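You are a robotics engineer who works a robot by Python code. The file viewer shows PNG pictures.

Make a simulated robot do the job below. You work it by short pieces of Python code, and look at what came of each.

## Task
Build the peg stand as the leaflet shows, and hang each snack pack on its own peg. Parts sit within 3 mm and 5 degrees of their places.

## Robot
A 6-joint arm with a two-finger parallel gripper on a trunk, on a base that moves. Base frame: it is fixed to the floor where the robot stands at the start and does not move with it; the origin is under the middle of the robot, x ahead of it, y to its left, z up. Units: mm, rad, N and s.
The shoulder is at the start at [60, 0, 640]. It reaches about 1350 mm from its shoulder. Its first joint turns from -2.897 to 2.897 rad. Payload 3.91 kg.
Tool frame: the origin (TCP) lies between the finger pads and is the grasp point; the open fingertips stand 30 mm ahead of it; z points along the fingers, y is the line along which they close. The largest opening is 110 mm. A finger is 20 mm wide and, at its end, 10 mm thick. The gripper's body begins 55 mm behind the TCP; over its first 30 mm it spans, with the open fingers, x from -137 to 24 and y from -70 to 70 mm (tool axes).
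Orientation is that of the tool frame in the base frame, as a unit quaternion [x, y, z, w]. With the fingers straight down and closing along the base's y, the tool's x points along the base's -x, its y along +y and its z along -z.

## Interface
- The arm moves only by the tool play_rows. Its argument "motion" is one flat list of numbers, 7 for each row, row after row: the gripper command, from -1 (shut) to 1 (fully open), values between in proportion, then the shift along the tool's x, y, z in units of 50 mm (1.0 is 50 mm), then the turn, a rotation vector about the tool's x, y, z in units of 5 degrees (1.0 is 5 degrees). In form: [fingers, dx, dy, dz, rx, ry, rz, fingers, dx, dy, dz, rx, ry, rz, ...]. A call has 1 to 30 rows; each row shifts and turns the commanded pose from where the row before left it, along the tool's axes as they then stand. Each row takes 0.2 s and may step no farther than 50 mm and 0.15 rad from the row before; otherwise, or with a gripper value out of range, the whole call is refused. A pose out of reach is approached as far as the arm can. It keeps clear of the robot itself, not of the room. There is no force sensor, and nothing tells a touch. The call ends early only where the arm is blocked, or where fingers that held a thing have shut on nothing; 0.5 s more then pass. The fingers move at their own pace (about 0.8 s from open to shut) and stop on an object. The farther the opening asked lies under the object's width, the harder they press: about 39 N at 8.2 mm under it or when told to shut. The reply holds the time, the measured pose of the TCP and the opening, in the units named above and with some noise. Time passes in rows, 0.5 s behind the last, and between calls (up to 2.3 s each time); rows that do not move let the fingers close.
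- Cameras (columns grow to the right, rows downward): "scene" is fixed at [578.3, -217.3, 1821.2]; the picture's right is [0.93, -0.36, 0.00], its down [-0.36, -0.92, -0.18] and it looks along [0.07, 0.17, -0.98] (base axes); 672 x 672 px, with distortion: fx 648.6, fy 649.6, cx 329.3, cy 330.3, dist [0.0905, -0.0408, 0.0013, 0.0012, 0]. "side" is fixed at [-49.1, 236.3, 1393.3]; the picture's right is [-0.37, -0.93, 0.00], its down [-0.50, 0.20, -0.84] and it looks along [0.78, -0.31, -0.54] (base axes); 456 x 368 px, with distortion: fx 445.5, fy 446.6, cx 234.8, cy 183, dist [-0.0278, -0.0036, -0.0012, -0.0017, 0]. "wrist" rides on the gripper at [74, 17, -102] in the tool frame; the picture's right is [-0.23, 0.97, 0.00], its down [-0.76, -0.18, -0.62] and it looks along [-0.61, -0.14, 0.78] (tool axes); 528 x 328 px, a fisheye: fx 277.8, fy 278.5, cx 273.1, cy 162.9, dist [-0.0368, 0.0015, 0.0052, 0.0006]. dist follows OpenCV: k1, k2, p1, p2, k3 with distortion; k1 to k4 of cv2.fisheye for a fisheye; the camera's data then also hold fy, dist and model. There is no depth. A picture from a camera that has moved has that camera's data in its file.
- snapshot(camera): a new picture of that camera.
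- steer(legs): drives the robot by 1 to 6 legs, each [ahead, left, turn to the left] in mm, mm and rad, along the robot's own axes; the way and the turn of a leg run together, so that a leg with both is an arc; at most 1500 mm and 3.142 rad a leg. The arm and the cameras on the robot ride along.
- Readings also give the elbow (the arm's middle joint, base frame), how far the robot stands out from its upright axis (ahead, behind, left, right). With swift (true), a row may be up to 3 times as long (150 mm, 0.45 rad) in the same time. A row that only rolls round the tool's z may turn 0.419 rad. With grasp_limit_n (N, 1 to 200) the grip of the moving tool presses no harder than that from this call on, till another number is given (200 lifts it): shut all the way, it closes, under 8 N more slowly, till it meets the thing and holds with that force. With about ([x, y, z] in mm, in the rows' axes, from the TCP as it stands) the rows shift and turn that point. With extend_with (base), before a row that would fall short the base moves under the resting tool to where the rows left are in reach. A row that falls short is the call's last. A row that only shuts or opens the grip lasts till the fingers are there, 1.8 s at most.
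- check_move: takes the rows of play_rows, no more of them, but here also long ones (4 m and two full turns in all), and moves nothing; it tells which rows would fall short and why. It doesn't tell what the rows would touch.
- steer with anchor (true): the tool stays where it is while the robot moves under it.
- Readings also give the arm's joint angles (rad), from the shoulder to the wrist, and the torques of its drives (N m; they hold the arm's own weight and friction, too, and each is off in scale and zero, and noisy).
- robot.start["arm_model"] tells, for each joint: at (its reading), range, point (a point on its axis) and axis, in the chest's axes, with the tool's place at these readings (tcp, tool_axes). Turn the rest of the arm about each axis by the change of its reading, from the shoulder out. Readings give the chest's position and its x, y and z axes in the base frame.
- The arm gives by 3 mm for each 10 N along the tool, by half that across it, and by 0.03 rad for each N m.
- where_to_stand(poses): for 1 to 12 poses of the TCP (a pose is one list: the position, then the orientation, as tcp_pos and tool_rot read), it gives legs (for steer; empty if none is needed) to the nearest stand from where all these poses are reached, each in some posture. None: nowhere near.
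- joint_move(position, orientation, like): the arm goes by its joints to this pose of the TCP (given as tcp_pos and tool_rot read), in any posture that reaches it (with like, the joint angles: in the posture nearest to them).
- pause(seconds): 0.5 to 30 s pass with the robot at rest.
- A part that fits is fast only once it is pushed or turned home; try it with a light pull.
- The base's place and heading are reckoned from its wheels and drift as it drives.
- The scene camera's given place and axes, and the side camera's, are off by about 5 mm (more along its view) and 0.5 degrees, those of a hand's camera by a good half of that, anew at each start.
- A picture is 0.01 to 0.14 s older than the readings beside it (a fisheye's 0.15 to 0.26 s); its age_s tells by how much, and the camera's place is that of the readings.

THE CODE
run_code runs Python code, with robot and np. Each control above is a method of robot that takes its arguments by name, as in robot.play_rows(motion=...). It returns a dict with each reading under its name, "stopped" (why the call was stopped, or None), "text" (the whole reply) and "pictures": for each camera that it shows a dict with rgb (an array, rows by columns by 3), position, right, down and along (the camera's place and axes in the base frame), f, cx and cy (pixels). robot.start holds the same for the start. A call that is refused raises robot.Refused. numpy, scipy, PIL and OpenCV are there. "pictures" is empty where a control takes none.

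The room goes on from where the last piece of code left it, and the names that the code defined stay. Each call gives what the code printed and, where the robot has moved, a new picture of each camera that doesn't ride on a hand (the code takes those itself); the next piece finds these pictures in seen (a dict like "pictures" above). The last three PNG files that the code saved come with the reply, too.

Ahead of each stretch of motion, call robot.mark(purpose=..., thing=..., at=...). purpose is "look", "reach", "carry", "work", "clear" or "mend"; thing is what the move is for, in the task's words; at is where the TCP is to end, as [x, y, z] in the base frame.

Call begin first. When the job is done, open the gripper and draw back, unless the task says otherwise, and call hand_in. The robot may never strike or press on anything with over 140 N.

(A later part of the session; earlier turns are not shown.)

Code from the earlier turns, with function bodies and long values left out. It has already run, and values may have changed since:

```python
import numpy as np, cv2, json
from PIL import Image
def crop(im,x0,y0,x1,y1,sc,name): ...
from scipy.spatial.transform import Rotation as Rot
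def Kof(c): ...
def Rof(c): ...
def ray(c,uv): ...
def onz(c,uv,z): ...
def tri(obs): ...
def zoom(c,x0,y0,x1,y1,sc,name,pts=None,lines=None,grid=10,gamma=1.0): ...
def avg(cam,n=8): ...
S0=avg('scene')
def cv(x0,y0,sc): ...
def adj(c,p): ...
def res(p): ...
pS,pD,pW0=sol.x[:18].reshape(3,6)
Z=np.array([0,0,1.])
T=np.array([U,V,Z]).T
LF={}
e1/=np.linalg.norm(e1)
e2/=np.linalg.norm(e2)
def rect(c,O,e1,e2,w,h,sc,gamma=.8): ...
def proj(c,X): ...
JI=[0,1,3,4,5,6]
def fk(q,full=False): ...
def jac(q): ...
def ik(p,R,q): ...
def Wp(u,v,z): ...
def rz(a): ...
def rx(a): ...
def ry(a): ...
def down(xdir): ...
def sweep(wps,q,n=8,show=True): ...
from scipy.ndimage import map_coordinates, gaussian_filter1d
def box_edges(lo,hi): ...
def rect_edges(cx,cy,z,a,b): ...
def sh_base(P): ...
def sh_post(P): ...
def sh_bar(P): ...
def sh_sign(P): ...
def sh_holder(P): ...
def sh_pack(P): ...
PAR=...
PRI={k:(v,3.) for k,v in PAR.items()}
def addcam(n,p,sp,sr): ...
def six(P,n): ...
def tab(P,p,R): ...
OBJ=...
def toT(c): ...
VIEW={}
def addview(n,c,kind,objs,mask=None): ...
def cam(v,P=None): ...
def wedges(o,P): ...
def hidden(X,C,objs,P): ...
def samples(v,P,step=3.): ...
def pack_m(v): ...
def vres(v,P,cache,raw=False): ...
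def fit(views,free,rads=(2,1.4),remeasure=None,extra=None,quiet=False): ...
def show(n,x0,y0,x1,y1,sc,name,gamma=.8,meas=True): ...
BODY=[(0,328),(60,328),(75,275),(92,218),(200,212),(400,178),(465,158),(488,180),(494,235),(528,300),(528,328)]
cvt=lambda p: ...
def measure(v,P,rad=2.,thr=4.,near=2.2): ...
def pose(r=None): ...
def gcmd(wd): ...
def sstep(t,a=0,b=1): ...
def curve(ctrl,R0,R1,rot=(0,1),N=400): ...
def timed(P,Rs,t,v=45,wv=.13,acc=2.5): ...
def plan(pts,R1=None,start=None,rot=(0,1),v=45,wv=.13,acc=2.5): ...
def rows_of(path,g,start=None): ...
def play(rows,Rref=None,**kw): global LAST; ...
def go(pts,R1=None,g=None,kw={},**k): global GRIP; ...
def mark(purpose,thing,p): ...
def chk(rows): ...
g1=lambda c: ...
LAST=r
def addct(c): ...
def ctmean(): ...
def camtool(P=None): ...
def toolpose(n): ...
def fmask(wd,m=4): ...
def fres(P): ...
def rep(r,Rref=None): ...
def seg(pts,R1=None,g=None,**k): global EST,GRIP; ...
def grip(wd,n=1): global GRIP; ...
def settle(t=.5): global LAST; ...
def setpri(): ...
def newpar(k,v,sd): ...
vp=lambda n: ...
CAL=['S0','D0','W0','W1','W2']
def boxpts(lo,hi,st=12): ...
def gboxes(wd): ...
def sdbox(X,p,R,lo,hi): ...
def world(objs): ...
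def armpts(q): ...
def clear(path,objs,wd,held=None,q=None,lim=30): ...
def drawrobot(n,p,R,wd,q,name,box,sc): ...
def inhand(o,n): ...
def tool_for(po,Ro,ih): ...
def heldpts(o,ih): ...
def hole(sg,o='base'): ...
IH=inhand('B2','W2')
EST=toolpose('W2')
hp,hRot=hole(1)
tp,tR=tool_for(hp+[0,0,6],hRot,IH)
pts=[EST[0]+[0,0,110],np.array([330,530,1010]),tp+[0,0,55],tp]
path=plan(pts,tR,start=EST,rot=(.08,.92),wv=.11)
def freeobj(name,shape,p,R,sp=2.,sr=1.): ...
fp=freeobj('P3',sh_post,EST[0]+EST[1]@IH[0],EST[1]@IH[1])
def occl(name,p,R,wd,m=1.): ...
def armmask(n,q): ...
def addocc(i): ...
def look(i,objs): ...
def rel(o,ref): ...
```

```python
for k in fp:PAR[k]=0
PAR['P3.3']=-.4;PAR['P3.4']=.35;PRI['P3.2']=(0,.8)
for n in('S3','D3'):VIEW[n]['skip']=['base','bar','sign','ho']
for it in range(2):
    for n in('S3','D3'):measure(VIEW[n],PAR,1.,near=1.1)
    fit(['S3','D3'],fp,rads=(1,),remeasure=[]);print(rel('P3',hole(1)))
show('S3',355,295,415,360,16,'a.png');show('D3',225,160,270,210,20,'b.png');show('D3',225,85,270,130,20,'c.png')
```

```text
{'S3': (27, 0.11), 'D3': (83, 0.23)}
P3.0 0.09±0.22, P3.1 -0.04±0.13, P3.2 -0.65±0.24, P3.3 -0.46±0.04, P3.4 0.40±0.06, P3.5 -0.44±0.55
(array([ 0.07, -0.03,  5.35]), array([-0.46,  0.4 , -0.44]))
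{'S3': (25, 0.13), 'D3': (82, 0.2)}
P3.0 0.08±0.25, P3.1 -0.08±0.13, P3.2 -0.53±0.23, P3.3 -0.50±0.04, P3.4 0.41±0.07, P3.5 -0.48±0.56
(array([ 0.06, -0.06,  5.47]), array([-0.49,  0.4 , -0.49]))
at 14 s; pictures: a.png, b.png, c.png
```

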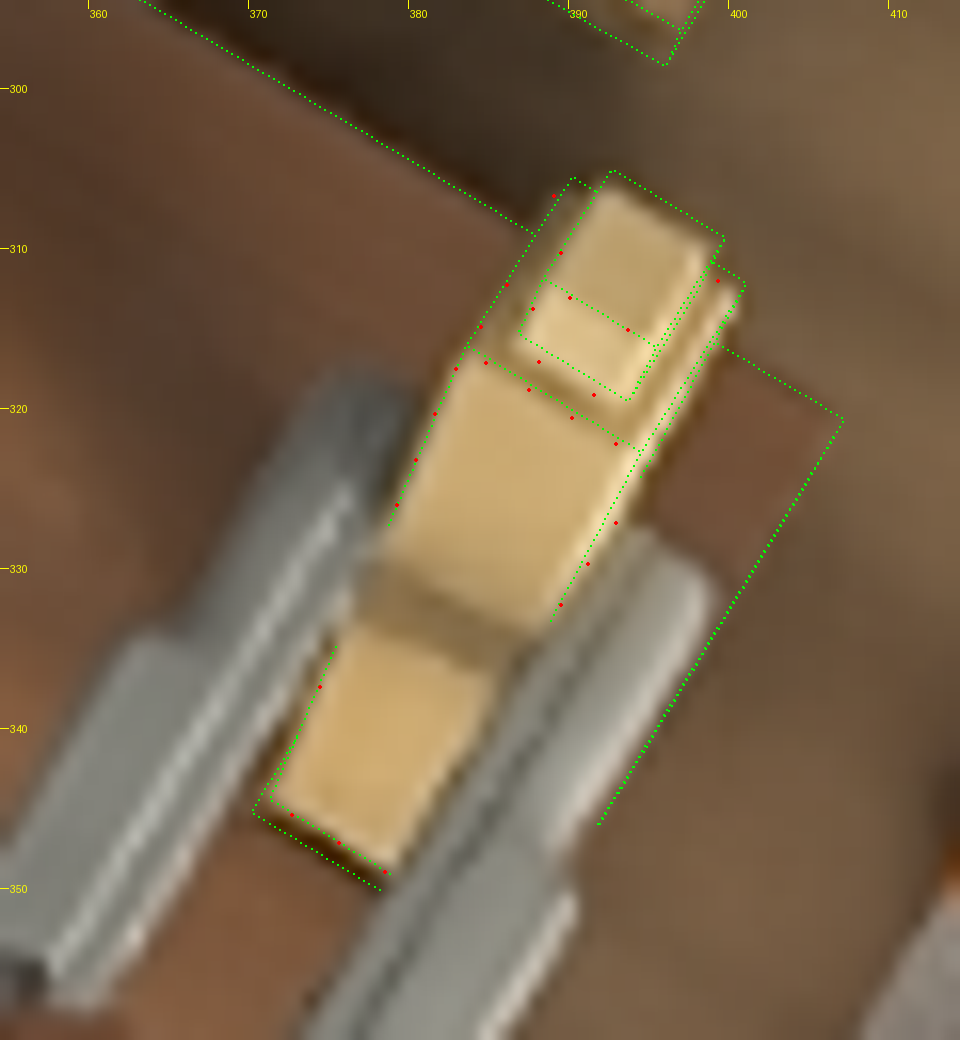

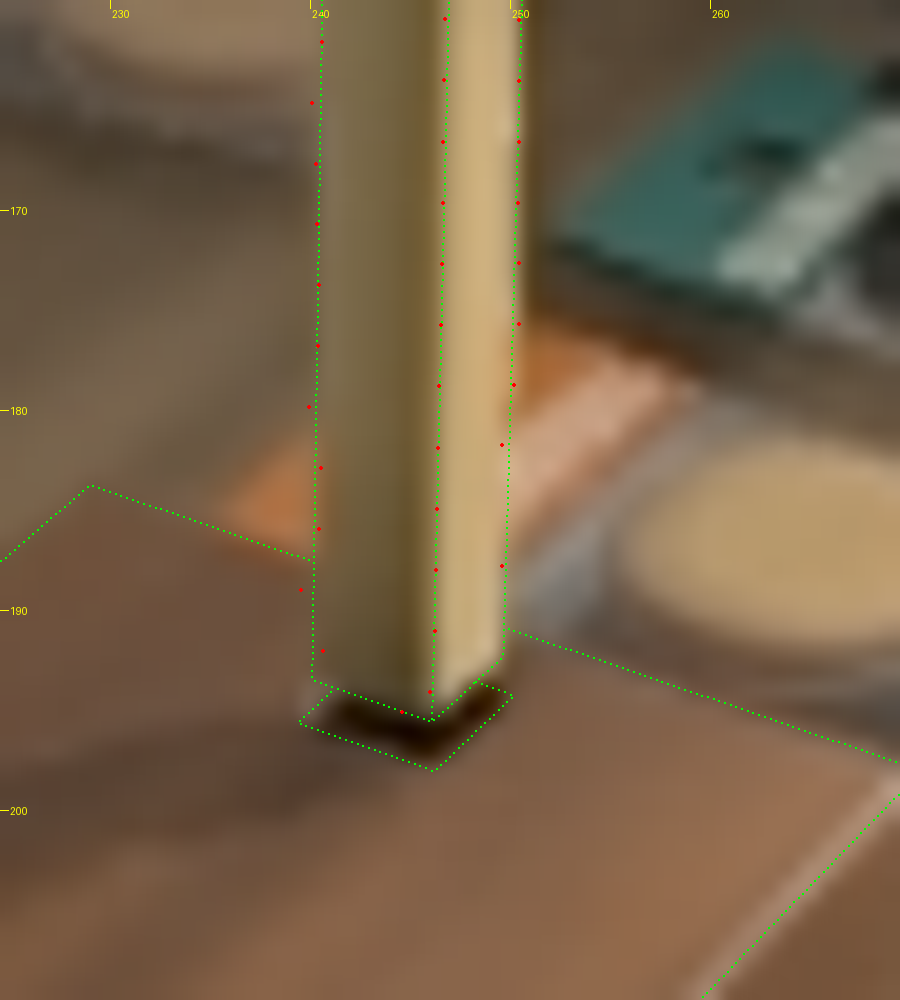

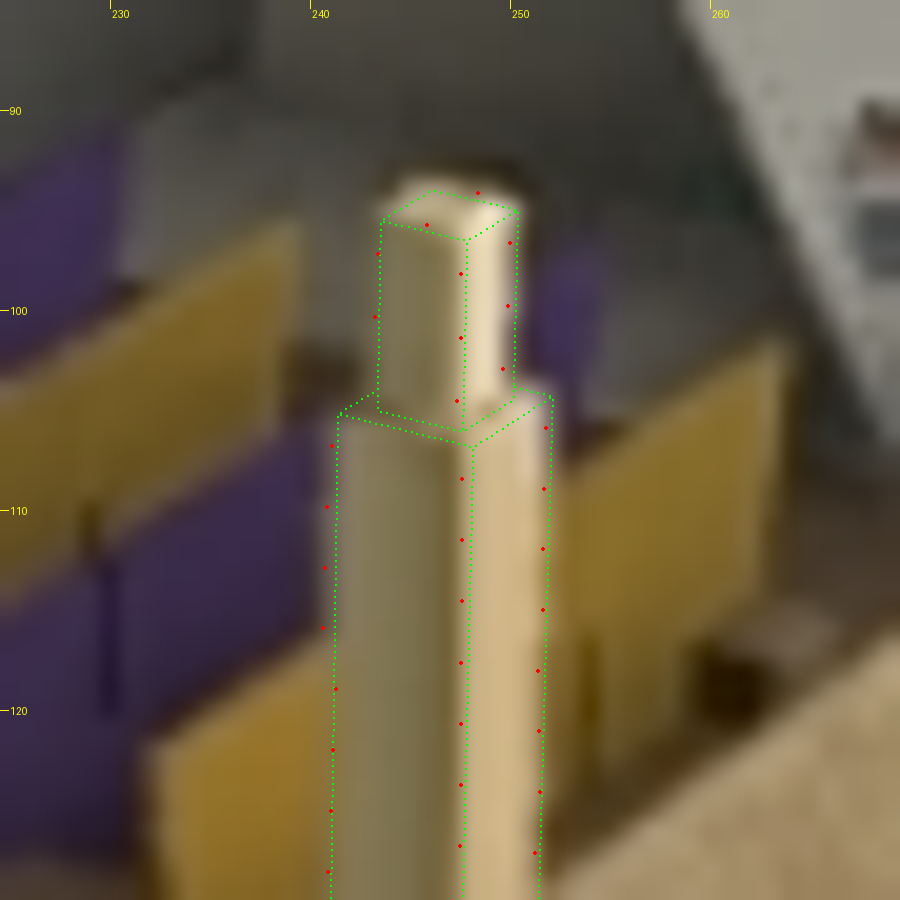

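```python
CAL+=['S3','D3'];PRI['P3.5']=(.2,.3)
CALP=list(PAR);CALP=[k for k in CALP if not k.startswith('W3')]
for it in range(2):
    for n in('S3','D3'):measure(VIEW[n],PAR,1.2,near=1.1)
    fit(CAL,CALP,rads=(1,),remeasure=[],extra=fres,quiet=it==0);print(rel('P3',hole(1)))
show('S3',355,295,415,360,16,'a.png');show('D3',225,85,270,130,20,'c.png')
print(tool_for(*OBJ['P3'][1](PAR),IH)[0],pose()[0])
```

```text
(array([ 0.11, -0.13,  5.78]), array([-0.5 ,  0.28,  0.05]))
{'S0': (928, 0.1), 'D0': (563, 0.11), 'W0': (484, 0.1), 'W1': (540, 0.12), 'W2': (638, 0.17), 'S3': (26, 0.14), 'D3': (83, 0.09)}
zt 801.36±0.68, bL 269.73±0.41, bW 108.86±0.18, bH 31.74±0.13, sp 229.44±0.35, bh 17.67±0.04, pw 15.53±0.04, tw 9.61±0.09, pL 208.73±0.39, tL 19.85±0.17, rL 269.04±0.47, rW 24.33±0.15, rH 19.44±0.15, rh 10.69±0.12, slL 181.06±0.43, slW 4.00±3.00, sL 179.27±0.34, sT 2.01±0.11, sH 59.79±3.00, hL 200.08±0.41, hW 31.78±0.12, hH 15.52±0.10, kh 10.71±0.11, kt 14.09±0.11, kc 34.94±3.00, kW 59.93±0.12, kL 142.80±0.25, kz 6.24±0.29, sz 68.03±0.23, base_u 384.36±0.45, base_v 512.51±0.52, base_a -0.09±0.09, A_u 162.49±0.48, A_v 464.53±0.60, A_a -0.94±0.10, B_u 207.95±0.46, B_v 455.09±0.57, B_a -2.41±0.10, bar_u 393.22±0.56, bar_v 706.30±0.64, bar_a -0.53±0.10, sign_u 385.65±0.49, sign_v 607.46±0.57, sign_a 1.02±0.10, ho_u 385.45±0.51, ho_v 610.11±0.57, o_u 582.27±0.61, o_v 556.60±0.68, o_a -0.92±0.11, g_u 662.12±0.70, g_v 555.23±0.77, g_a -1.04±0.12, r_u 643.84±0.77, r_v 730.22±0.86, r_a 8.66±0.12, tx 0.27±0.07, ty 0.26±0.07, S0 4.25±1.48, S1 0.74±1.45, S2 0.75±1.44, S3 0.02±0.08, S4 0.24±0.08, S5 -0.13±0.09, D0 3.33±1.22, D1 -0.11±1.40, D2 -0.11±1.40, D3 -0.06±0.08, D4 -0.13±0.07, D5 -0.17±0.09, H0 0.49±0.28, H1 1.49±0.31, H2 0.05±0.68, H3 -0.14±0.09, H4 0.29±0.09, H5 0.31±0.09, fo 1.05±0.23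, fx 9.83±0.14, fw0 37.60±0.23, fw1 110.32±0.24, B2_u 207.75±0.46, B2_v 454.93±1.00, B2_a -2.56±0.11, P3.0 0.03±0.56, P3.1 0.07±0.59, P3.2 -0.10±0.64, P3.3 -0.42±0.09, P3.4 0.32±0.11, P3.5 0.02±0.27
(array([ 0.1 , -0.13,  5.77]), array([-0.49,  0.28, -0.03]))
[500.5  488.47 962.91] [501.04 488.28 963.3 ]
at 14 s; pictures: a.png, c.png
```

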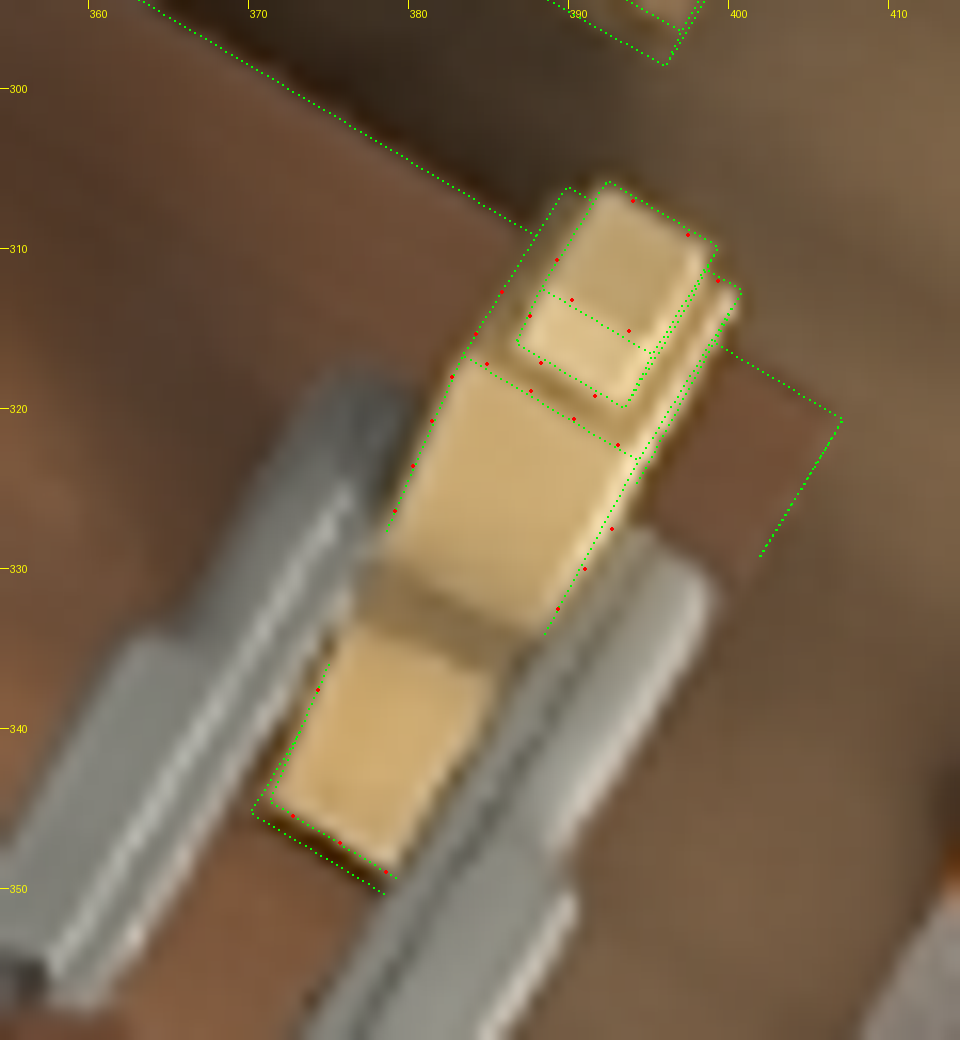

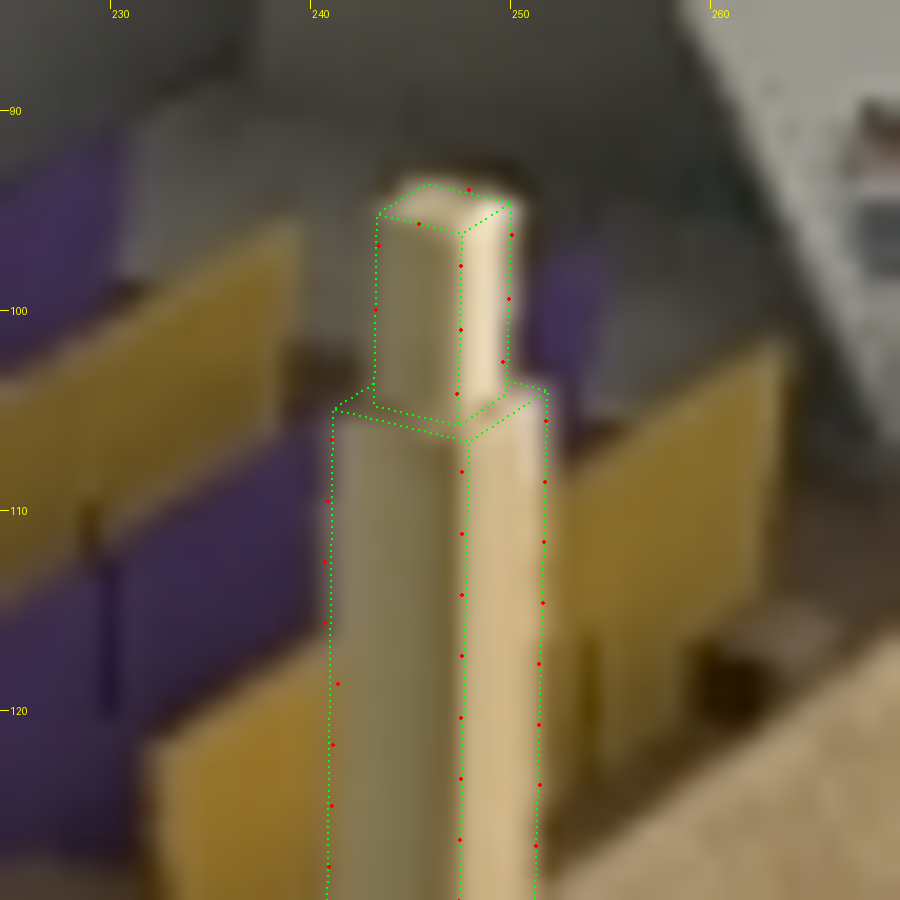

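```python
def force(r0,r=None):
    r=r or LAST;J=jac(np.array(r['joint angles']));dt=(np.array(r['joint torques'])-np.array(r0['joint torques']))[JI]
    w=np.array([1/.8,1/.8,1/.5,1/.25,1/.25,1/.25]);A=(J[:3].T/1000)
    return -np.linalg.lstsq(A*w[:,None],dt*w,rcond=None)[0]@T
EST=tool_for(*OBJ['P3'][1](PAR),IH);R0=LAST
hp,hRot=hole(1);tp,tR=tool_for(hp-hRot[:,2]*22,hRot,IH)
mark('carry','post',tp)
play(seg([tp],tR,v=6,acc=1.5));print(force(R0))
```

```text
t 15.3 p [499.82 486.82 933.9 ] p-est [ 0.15 -0.85 -1.03] dR [-0.17 -0.37  0.15] w 14.6 stop None 
  q [0.457, 0.014, 0.0, 2.211, 1.871, 1.204, -2.286] tau [0.0, -22.53, 0.54, -19.1, 0.89, 1.08, 0.2]
[ 1.29 -0.43 -0.91]
at 15 s; pictures: scene, side
```

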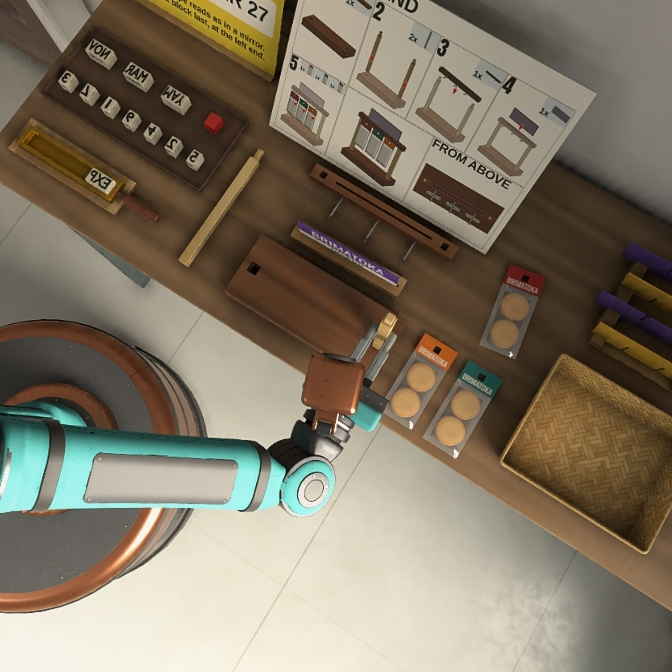

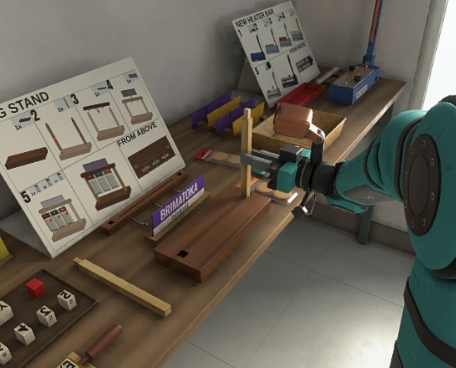

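```python
R0=LAST
mark('work','post',EST[0]-[0,0,10])
dep=22
for st in(5,3,3):
    play(seg([EST[0]-hRot[:,2]*st],v=3,acc=1));dep+=st;F=force(R0);print(dep,F)
    if F[2]>12:break
fp=freeobj('P4',sh_post,pose()[0]+EST[1]@IH[0],EST[1]@IH[1])
look(4,['base','P4'])
def fitobj(views,fp,rads=(2,1.2),near=1.1,quiet=True,extra=None):
    for rad in rads:
        for n in views:measure(VIEW[n],PAR,rad,near=near if n[0]!='W' else 2.2)
        fit(views,fp,rads=(1,),remeasure=[],quiet=quiet,extra=extra)
for n in('S4','D4'):VIEW[n]['skip']=['base']
fitobj(['S4','D4'],fp);print(rel('P4',hole(1)))
show('D4',215,90,290,210,9,'a.png')
```

```text
t 16.2 p [498.92 487.12 932.1 ] p-est [-0.73 -0.57  2.17] dR [ 0.44 -0.33  0.41] w 14.6 stop None 
  q [0.459, 0.017, 0.0, 2.215, 1.88, 1.213, -2.299] tau [-0.85, -15.24, 1.24, -11.74, -0.9, -0.53, 0.1]
27 [ 0.95 -0.48 12.61]
(array([ -0.38,  -0.31, -23.07]), array([ 0.38,  0.12, -0.27]))
at 16 s; pictures: scene, side, a.png
```

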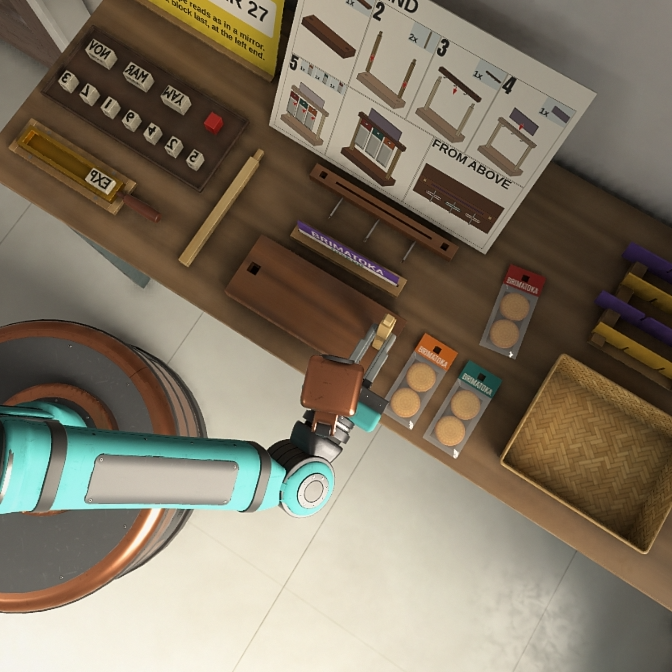

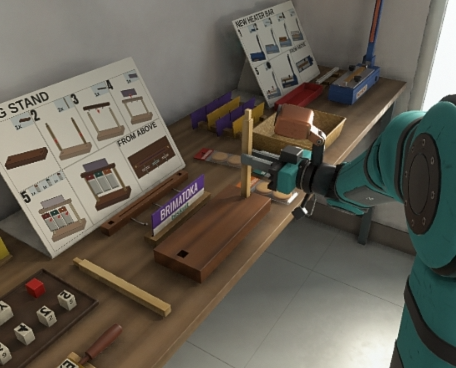

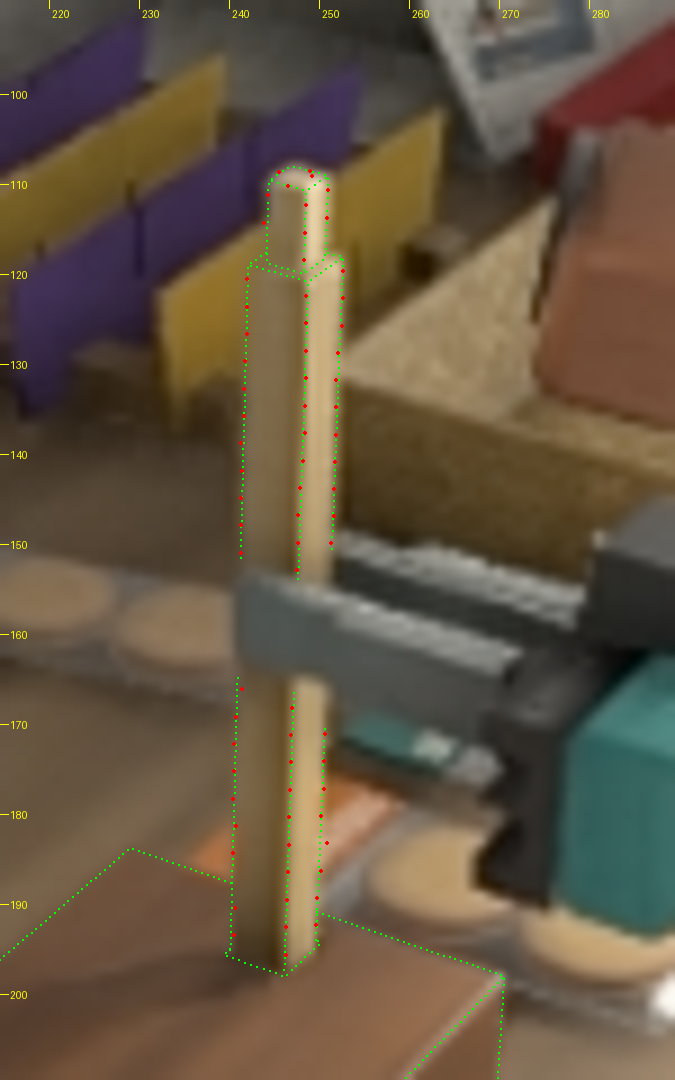

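```python
def postnow(i,sg):
    fp=freeobj(f'P{i}',sh_post,pose()[0]+EST[1]@IH[0],EST[1]@IH[1]);look(i,['base',f'P{i}'])
    for n in(f'S{i}',f'D{i}'):VIEW[n]['skip']=['base']
    fitobj([f'S{i}',f'D{i}'],fp);print('post',rel(f'P{i}',hole(sg)))
play(seg([EST[0]-hRot[:,2]*4],v=2,acc=1));dep+=4;print(dep,force(R0));postnow(5,1)
```

```text
t 17.1 p [499.14 487.58 931.6 ] p-est [-0.49 -0.13  5.67] dR [ 1.03 -0.35  0.07] w 14.7 stop None 
  q [0.457, 0.024, 0.0, 2.215, 1.892, 1.222, -2.307] tau [0.12, -7.58, 1.02, -4.75, -2.69, -2.52, 0.1]
31 [ 0.13  0.92 25.48]
post (array([  0.59,   0.12, -23.04]), array([ 0.29, -0.07, -0.21]))
at 17 s; pictures: scene, side
```

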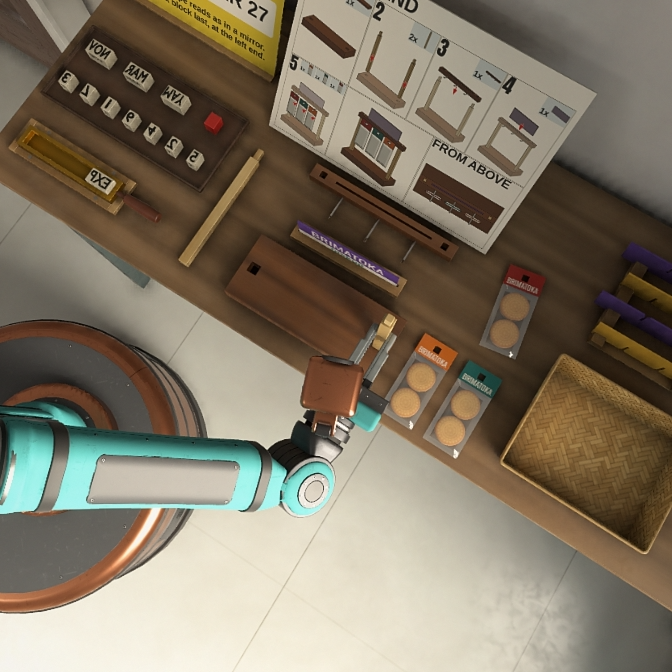

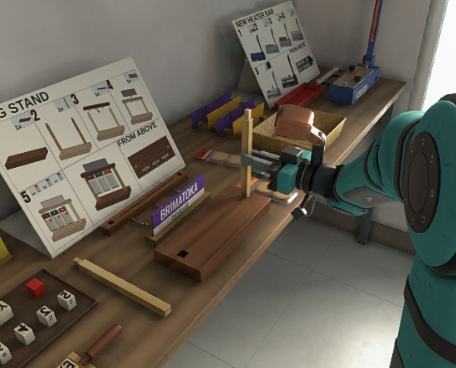

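```python
mark('work','post',EST[0]+[0,0,10])
play(seg([EST[0]+hRot[:,2]*10],v=5,acc=1));dep-=10;print(dep,force(R0));settle();print(force(R0));postnow(6,1)
bp=freeobj('base6',sh_base,*OBJ['base'][1](PAR))
for n in('S6','D6'):VIEW[n]['objs']=['base6','P6','G6','sign','ho'];VIEW[n]['skip']=['P6','sign','ho']
fitobj(['S6','D6'],bp,near=2.2);print(rel('base6',OBJ['base'][1](PAR)))
d=np.abs(VIEW['D6']['c']['rgb']-VIEW['D5']['c']['rgb'])*6
zoom(np.clip(d,0,255),140,90,330,300,5,'a.png')
```

```text
t 18.2 p [499.68 488.3  934.7 ] p-est [ 0.01  0.64 -1.23] dR [ 0.36 -0.3   0.07] w 14.7 stop None 
  q [0.457, 0.014, 0.0, 2.211, 1.878, 1.21, -2.29] tau [0.98, -22.7, 0.85, -18.07, 0.8, 1.01, 0.25]
21 [0.45 2.82 0.78]
t 18.7 p [499.68 488.3  934.8 ] p-est [ 0.01  0.64 -1.13] dR [ 0.44 -0.33  0.25] w 14.7 stop None 
  q [0.457, 0.014, 0.0, 2.211, 1.878, 1.21, -2.29] tau [0.8, -22.76, 0.68, -18.91, 0.97, 1.09, 0.15]
[-0.12  1.69 -0.1 ]
post (array([  0.02,  -1.13, -20.43]), array([-0.58, -0.03, -0.46]))
(array([-0.  ,  0.04,  0.01]), array([-0.14,  0.02,  0.03]))
at 19 s; pictures: scene, side, a.png
```

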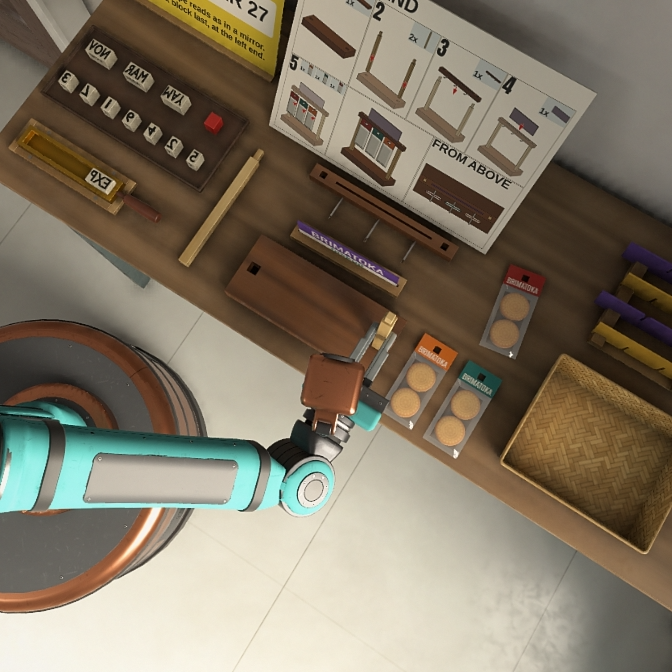

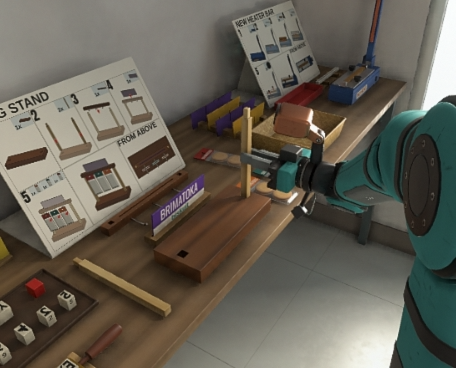

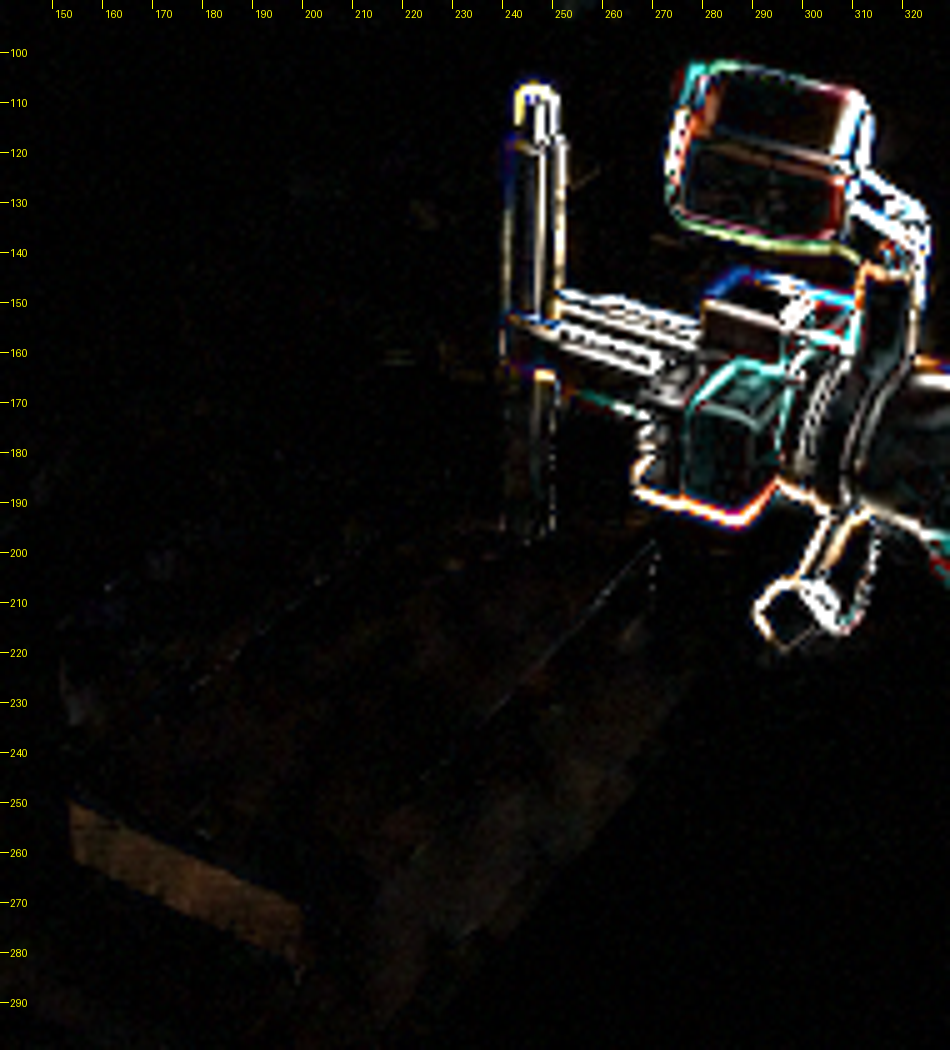

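```python
c=cam('W1');hp,hRot=hole(-1)
ds=np.arange(2,33,1.);vals=[]
for d in ds:
    X=np.array([hp+hRot@[8.3,y,-d] for y in np.linspace(-4,4,9)]);uv=proj(c,X)
    vals.append(np.mean([map_coordinates(c['rgb'][...,k],uv[:,::-1].T,order=1) for k in range(3)],1))
for d,v in zip(ds,vals):print(d,v)
im=np.clip(c['rgb']*9,0,255)
zoom(im,120,5,180,65,14,'a.png',lines=[proj(c,[hp+hRot@[8.3,y,-d] for y in(-8.3,8.3)]) for d in(0,23,28)])
Image.fromarray(rect(adj(S0,pS),LF['iBL']+e1*95+e2*0,e1,e2,210,260,5)).save('b.png')
```

```text
2.0 [23.4   9.91  2.56]
3.0 [21.69  9.46  3.3 ]
4.0 [20.83  9.22  3.71]
5.0 [19.87  8.59  3.45]
6.0 [19.27  8.3   3.38]
7.0 [18.74  8.07  3.34]
8.0 [18.1   7.69  3.18]
9.0 [17.44  7.18  2.94]
10.0 [16.64  6.66  2.62]
11.0 [15.7   6.09  2.33]
12.0 [15.01  5.67  2.16]
13.0 [14.54  5.46  2.15]
14.0 [14.04  5.22  2.1 ]
15.0 [13.51  4.98  2.02]
16.0 [12.75  4.59  1.82]
17.0 [11.87  4.12  1.64]
18.0 [11.08  3.75  1.53]
19.0 [10.38  3.45  1.48]
20.0 [9.62 3.16 1.26]
21.0 [8.92 2.93 1.1 ]
22.0 [8.25 2.85 1.17]
23.0 [7.29 2.64 1.2 ]
24.0 [5.76 2.   0.89]
25.0 [4.21 1.34 0.53]
26.0 [3.3  1.15 0.48]
27.0 [2.78 1.2  0.57]
28.0 [2.54 1.29 0.71]
29.0 [2.57 1.46 0.85]
30.0 [2.6  1.54 0.83]
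31.0 [2.65 1.61 0.83]
32.0 [2.74 1.61 0.84]
at 19 s; pictures: a.png, b.png
```

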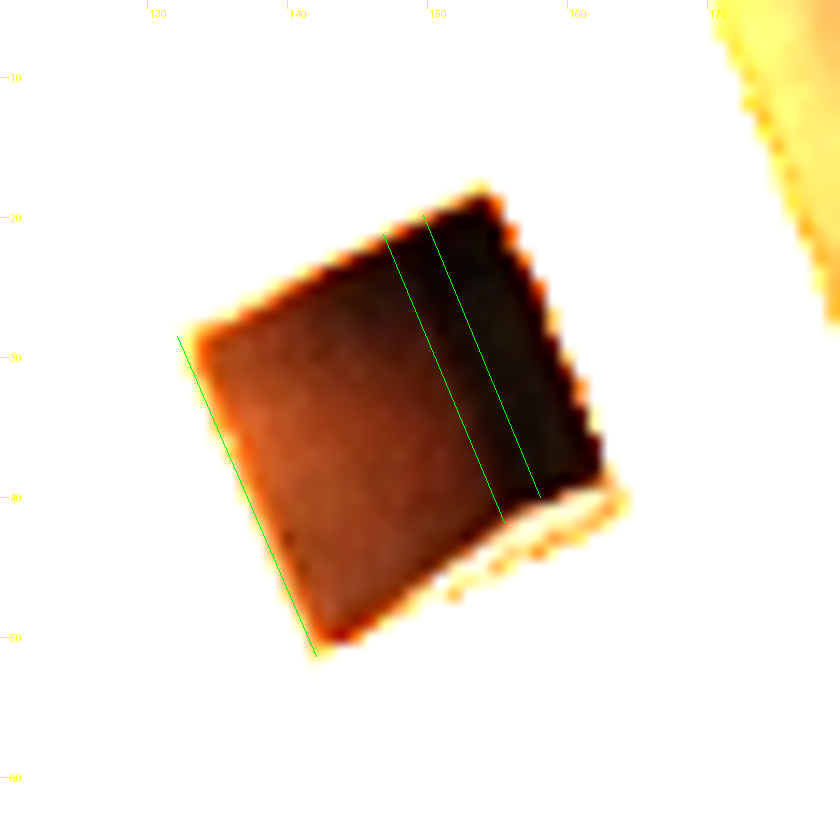

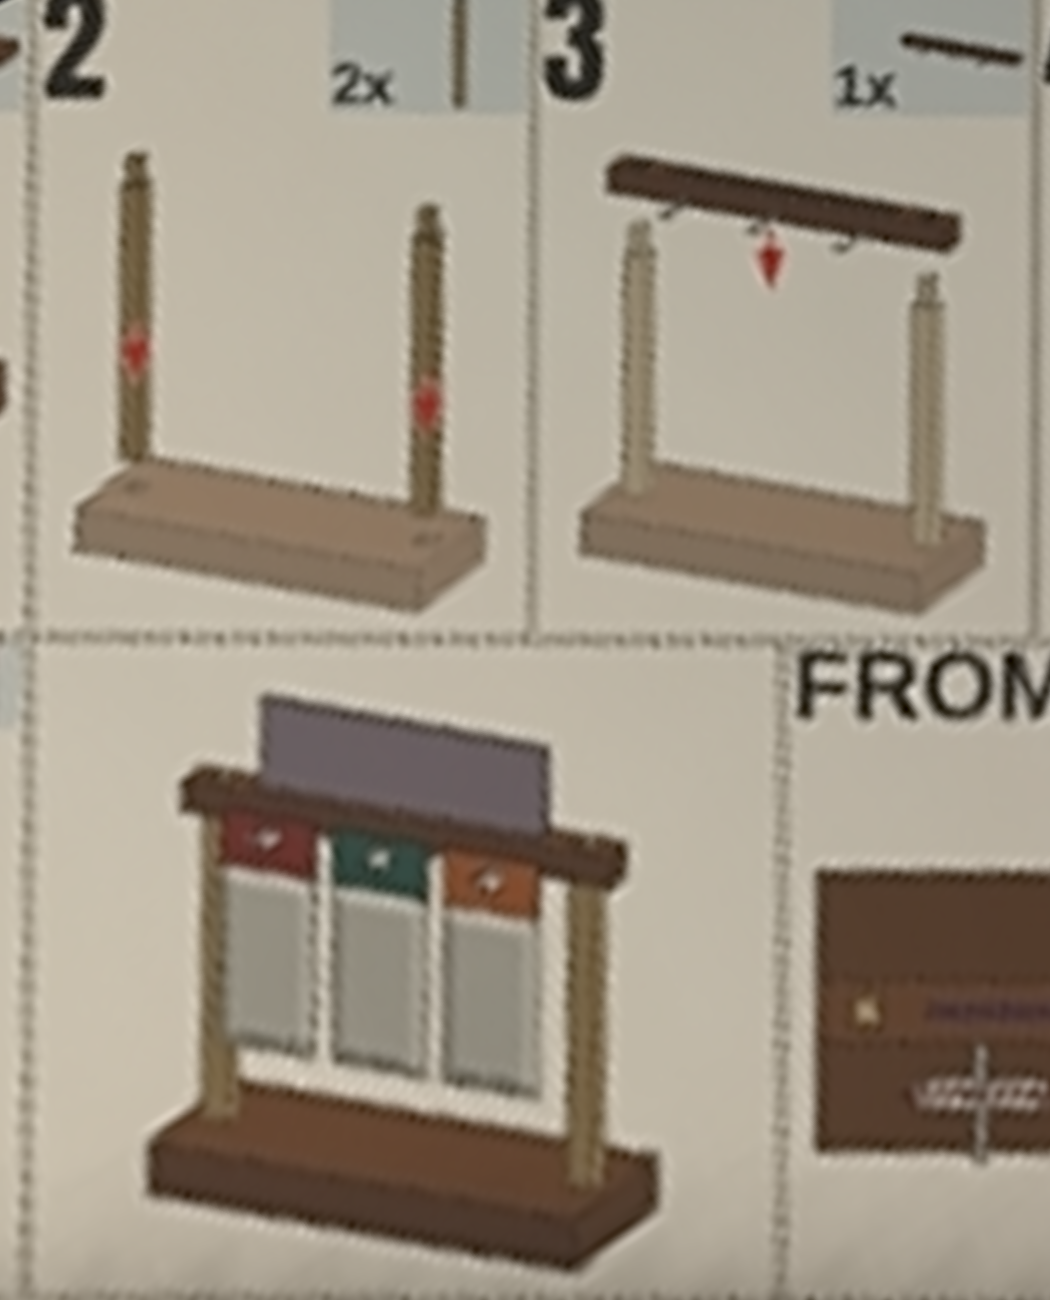

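```python
hp,hRot=hole(1)
mark('work','post',EST[0]-[0,0,15])
play(seg([EST[0]-hRot[:,2]*15],v=4,acc=1));dep+=15;print(dep,force(R0));postnow(7,1)
```

```text
t 20.1 p [499.72 488.02 928.7 ] p-est [0.12 0.29 7.77] dR [ 2.05 -0.36  0.23] w 14.8 stop None 
  q [0.456, 0.031, 0.0, 2.22, 1.909, 1.236, -2.323] tau [0.65, -1.81, 1.04, -0.57, -4.13, -3.95, 0.01]
36 [-0.65  0.62 34.4 ]
post (array([  0.82,  -0.46, -23.27]), array([-0.3 , -0.17, -0.53]))
at 20 s; pictures: scene, side
```

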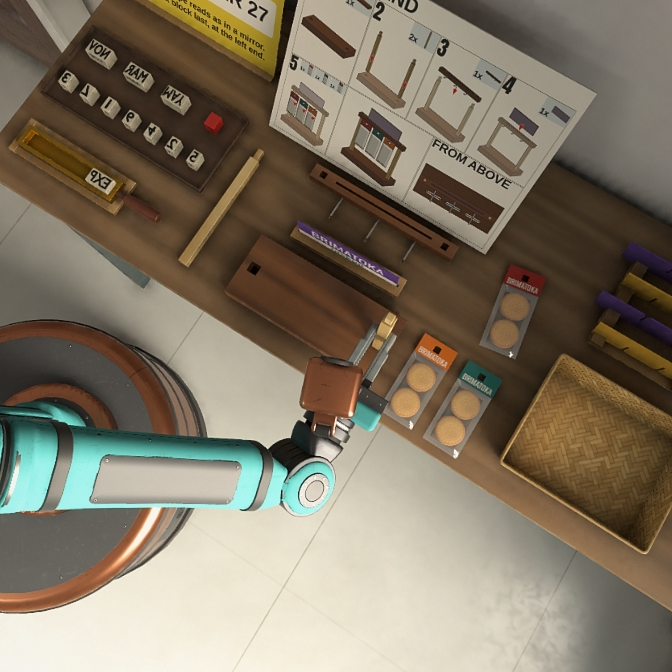

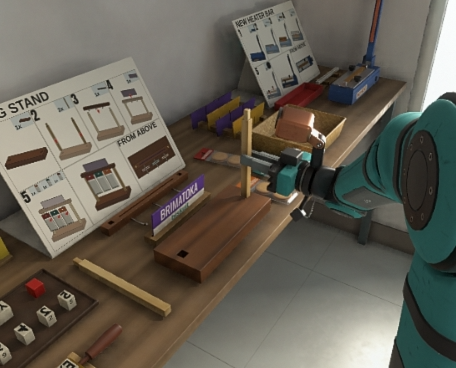

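```python
mark('work','post',EST[0]+[0,0,12])
play(seg([EST[0]+hRot[:,2]*11.5],v=5,acc=1));dep-=11.5;print(dep,force(R0));postnow(8,1)
```

```text
t 21.0 p [500.1  489.36 929.9 ] p-est [ 0.44  1.68 -2.53] dR [ 0.93 -0.15  0.23] w 14.7 stop None 
  q [0.456, 0.023, 0.0, 2.217, 1.892, 1.22, -2.306] tau [1.9, -21.72, 0.91, -16.42, 1.01, 0.94, -0.1]
24.5 [0.42 5.36 2.36]
post (array([  0.16,  -0.93, -22.97]), array([-1.12,  0.06,  0.55]))
at 21 s; pictures: scene, side
```

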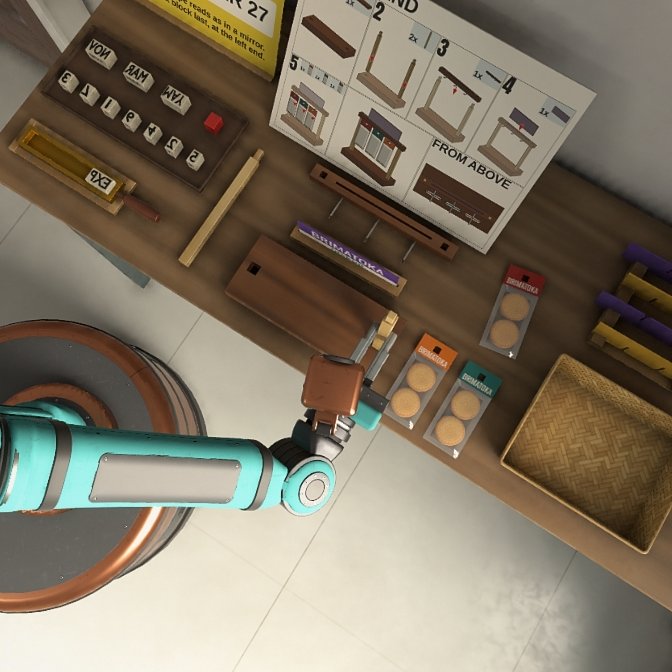

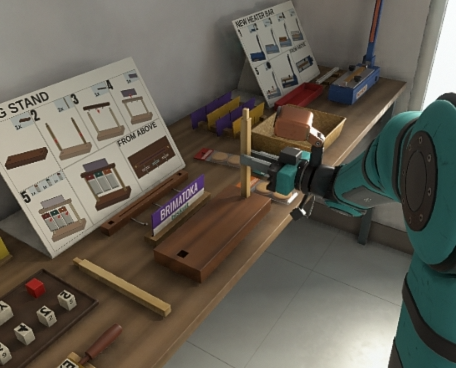

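```python
EST=pose()
pA,RA=OBJ['A'][1](PAR);gA=pA+RA[:,2]*140;RgA=down(-90+PAR['A_a']);hov=np.r_[gA[:2],872]
back=EST[0]+[0,-38,4]
pts=[EST[0]+[0,-45,2],EST[0]+[-60,-55,15],hov+[20,-25,95],hov+[0,0,35],hov]
path=plan(pts,RgA,start=EST,rot=(.08,.9),wv=.12)
clear(path,['base','A','P8','bar','sign','ho','o','g','r'],38);chk(rows_of(path,38,EST))
```

```text
rows 18 margin 0.26 step 0.23 [-0.42 -0.    0.    1.95 -0.    1.2  -0.21] [((8.7, 0.05), ('f-', 'P80')), ((12.1, 0.03), ('f+', 'P80')), ((16.1, 1.0), ('f+', 'tray')), ((26.3, 1.0), ('f+', 'A0')), ((26.3, 1.0), ('f-', 'A0')), ((28.1, 0.03), ('F-', 'P80')), ((28.7, 0.03), ('F+', 'P80'))]
18 every row is in reach
at 21 s; pictures: scene, side
```

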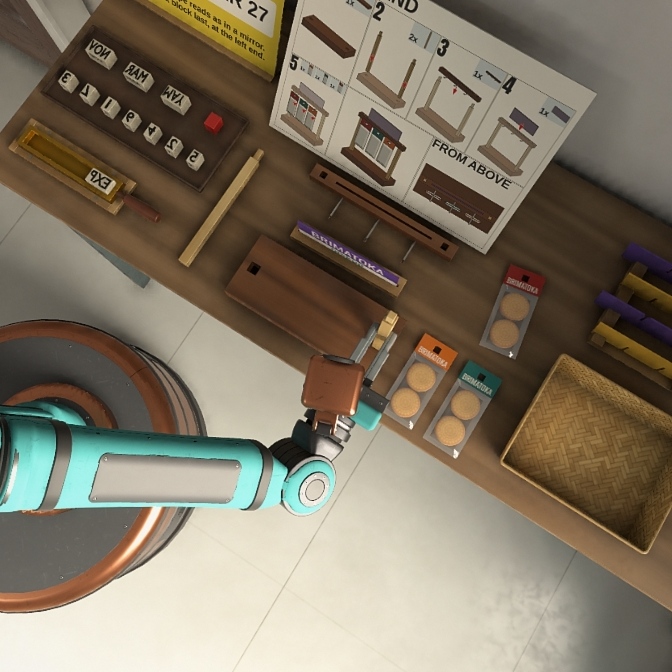

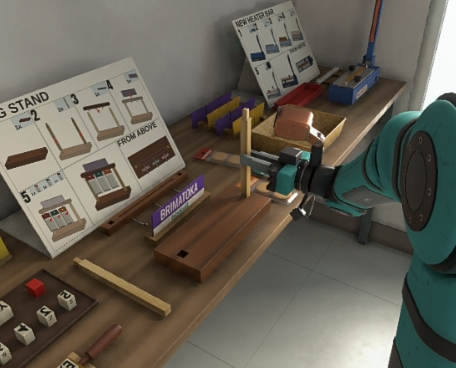

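```python
back=EST[0]+[0,-32,3]
mark('clear','post',back)
play(grip(38)+seg([back],v=20,acc=1.5))
pts=[EST[0]+[-60,-15,15],hov+[20,-25,95],hov+[0,0,35],hov]
clear(plan(pts,RgA,start=EST,rot=(.02,.9),wv=.12),['base','A','P8','bar','sign','ho','o','g','r'],38)
mark('reach','post',np.r_[gA[:2],834.5])
play(seg(pts,RgA,rot=(.02,.9),wv=.12));settle()
hp,hRot=hole(1);fp=freeobj('PR',sh_post,hp-hRot[:,2]*23.1,hRot)
for k in fp[:3]:PRI[k]=(0,.5)
bp=freeobj('base9',sh_base,*OBJ['base'][1](PAR))
look(9,['base9','PR','A','sign','ho'])
fitobj(['S9','D9'],fp+bp,rads=(3,2,1.2),near=1.5);print(rel('PR',hole(1)),rel('base9',OBJ['base'][1](PAR)))
fit(['W9'],vp('W9'),rads=(5,3,1.5));print(toolpose('W9')[0]-EST[0])
show('D9',140,90,290,300,5,'a.png');show('W9',0,0,528,328,2.6,'b.png');show('S9',355,295,415,360,14,'c.png')
```

```text
t 22.5 p [499.36 457.9  934.6 ] p-est [-0.74  0.54  1.7 ] dR [-0.64 -0.38 -0.08] w 37.8 stop None 
  q [0.513, -0.007, 0.0, 2.234, 1.84, 1.25, -2.281] tau [0.65, -21.47, 1.0, -18.46, 0.91, 1.07, 0.14]
rows 18 margin 0.27 step 0.22 [-0.42 -0.    0.    1.95 -0.    1.2  -0.21] [((16.1, 1.0), ('f+', 'tray')), ((18.8, 0.08), ('f-', 'P80')), ((26.3, 1.0), ('f+', 'A0')), ((26.3, 1.0), ('f-', 'A0'))]
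t 27.3 p [163.88 604.49 871.6 ] p-est [-0.96  0.02 -0.4 ] dR [-0.8  -0.21 -0.21] w 37.8 stop None 
  q [-0.421, -0.005, 0.0, 1.946, -0.005, 1.213, -0.202] tau [0.48, -22.29, 1.21, -19.92, -0.03, 0.08, 0.15]
t 27.8 p [164.04 604.37 871.8 ] p-est [-0.8 -0.1 -0.2] dR [-0.8  -0.21 -0.21] w 37.8 stop None 
  q [-0.421, -0.007, 0.0, 1.946, -0.005, 1.213, -0.202] tau [0.72, -21.99, 0.77, -19.94, -0.11, 0.05, 0.12]
(array([ -0.15,  -0.26, -23.17]), array([ 0.27,  0.14, -0.92])) (array([-0.25, -0.67, -1.21]), array([ 0.15,  0.51, -0.35]))
{'W9': (360, 0.14)}

[-0.78 -1.25  0.78]
at 28 s; pictures: scene, side, a.png, b.png, c.png
```

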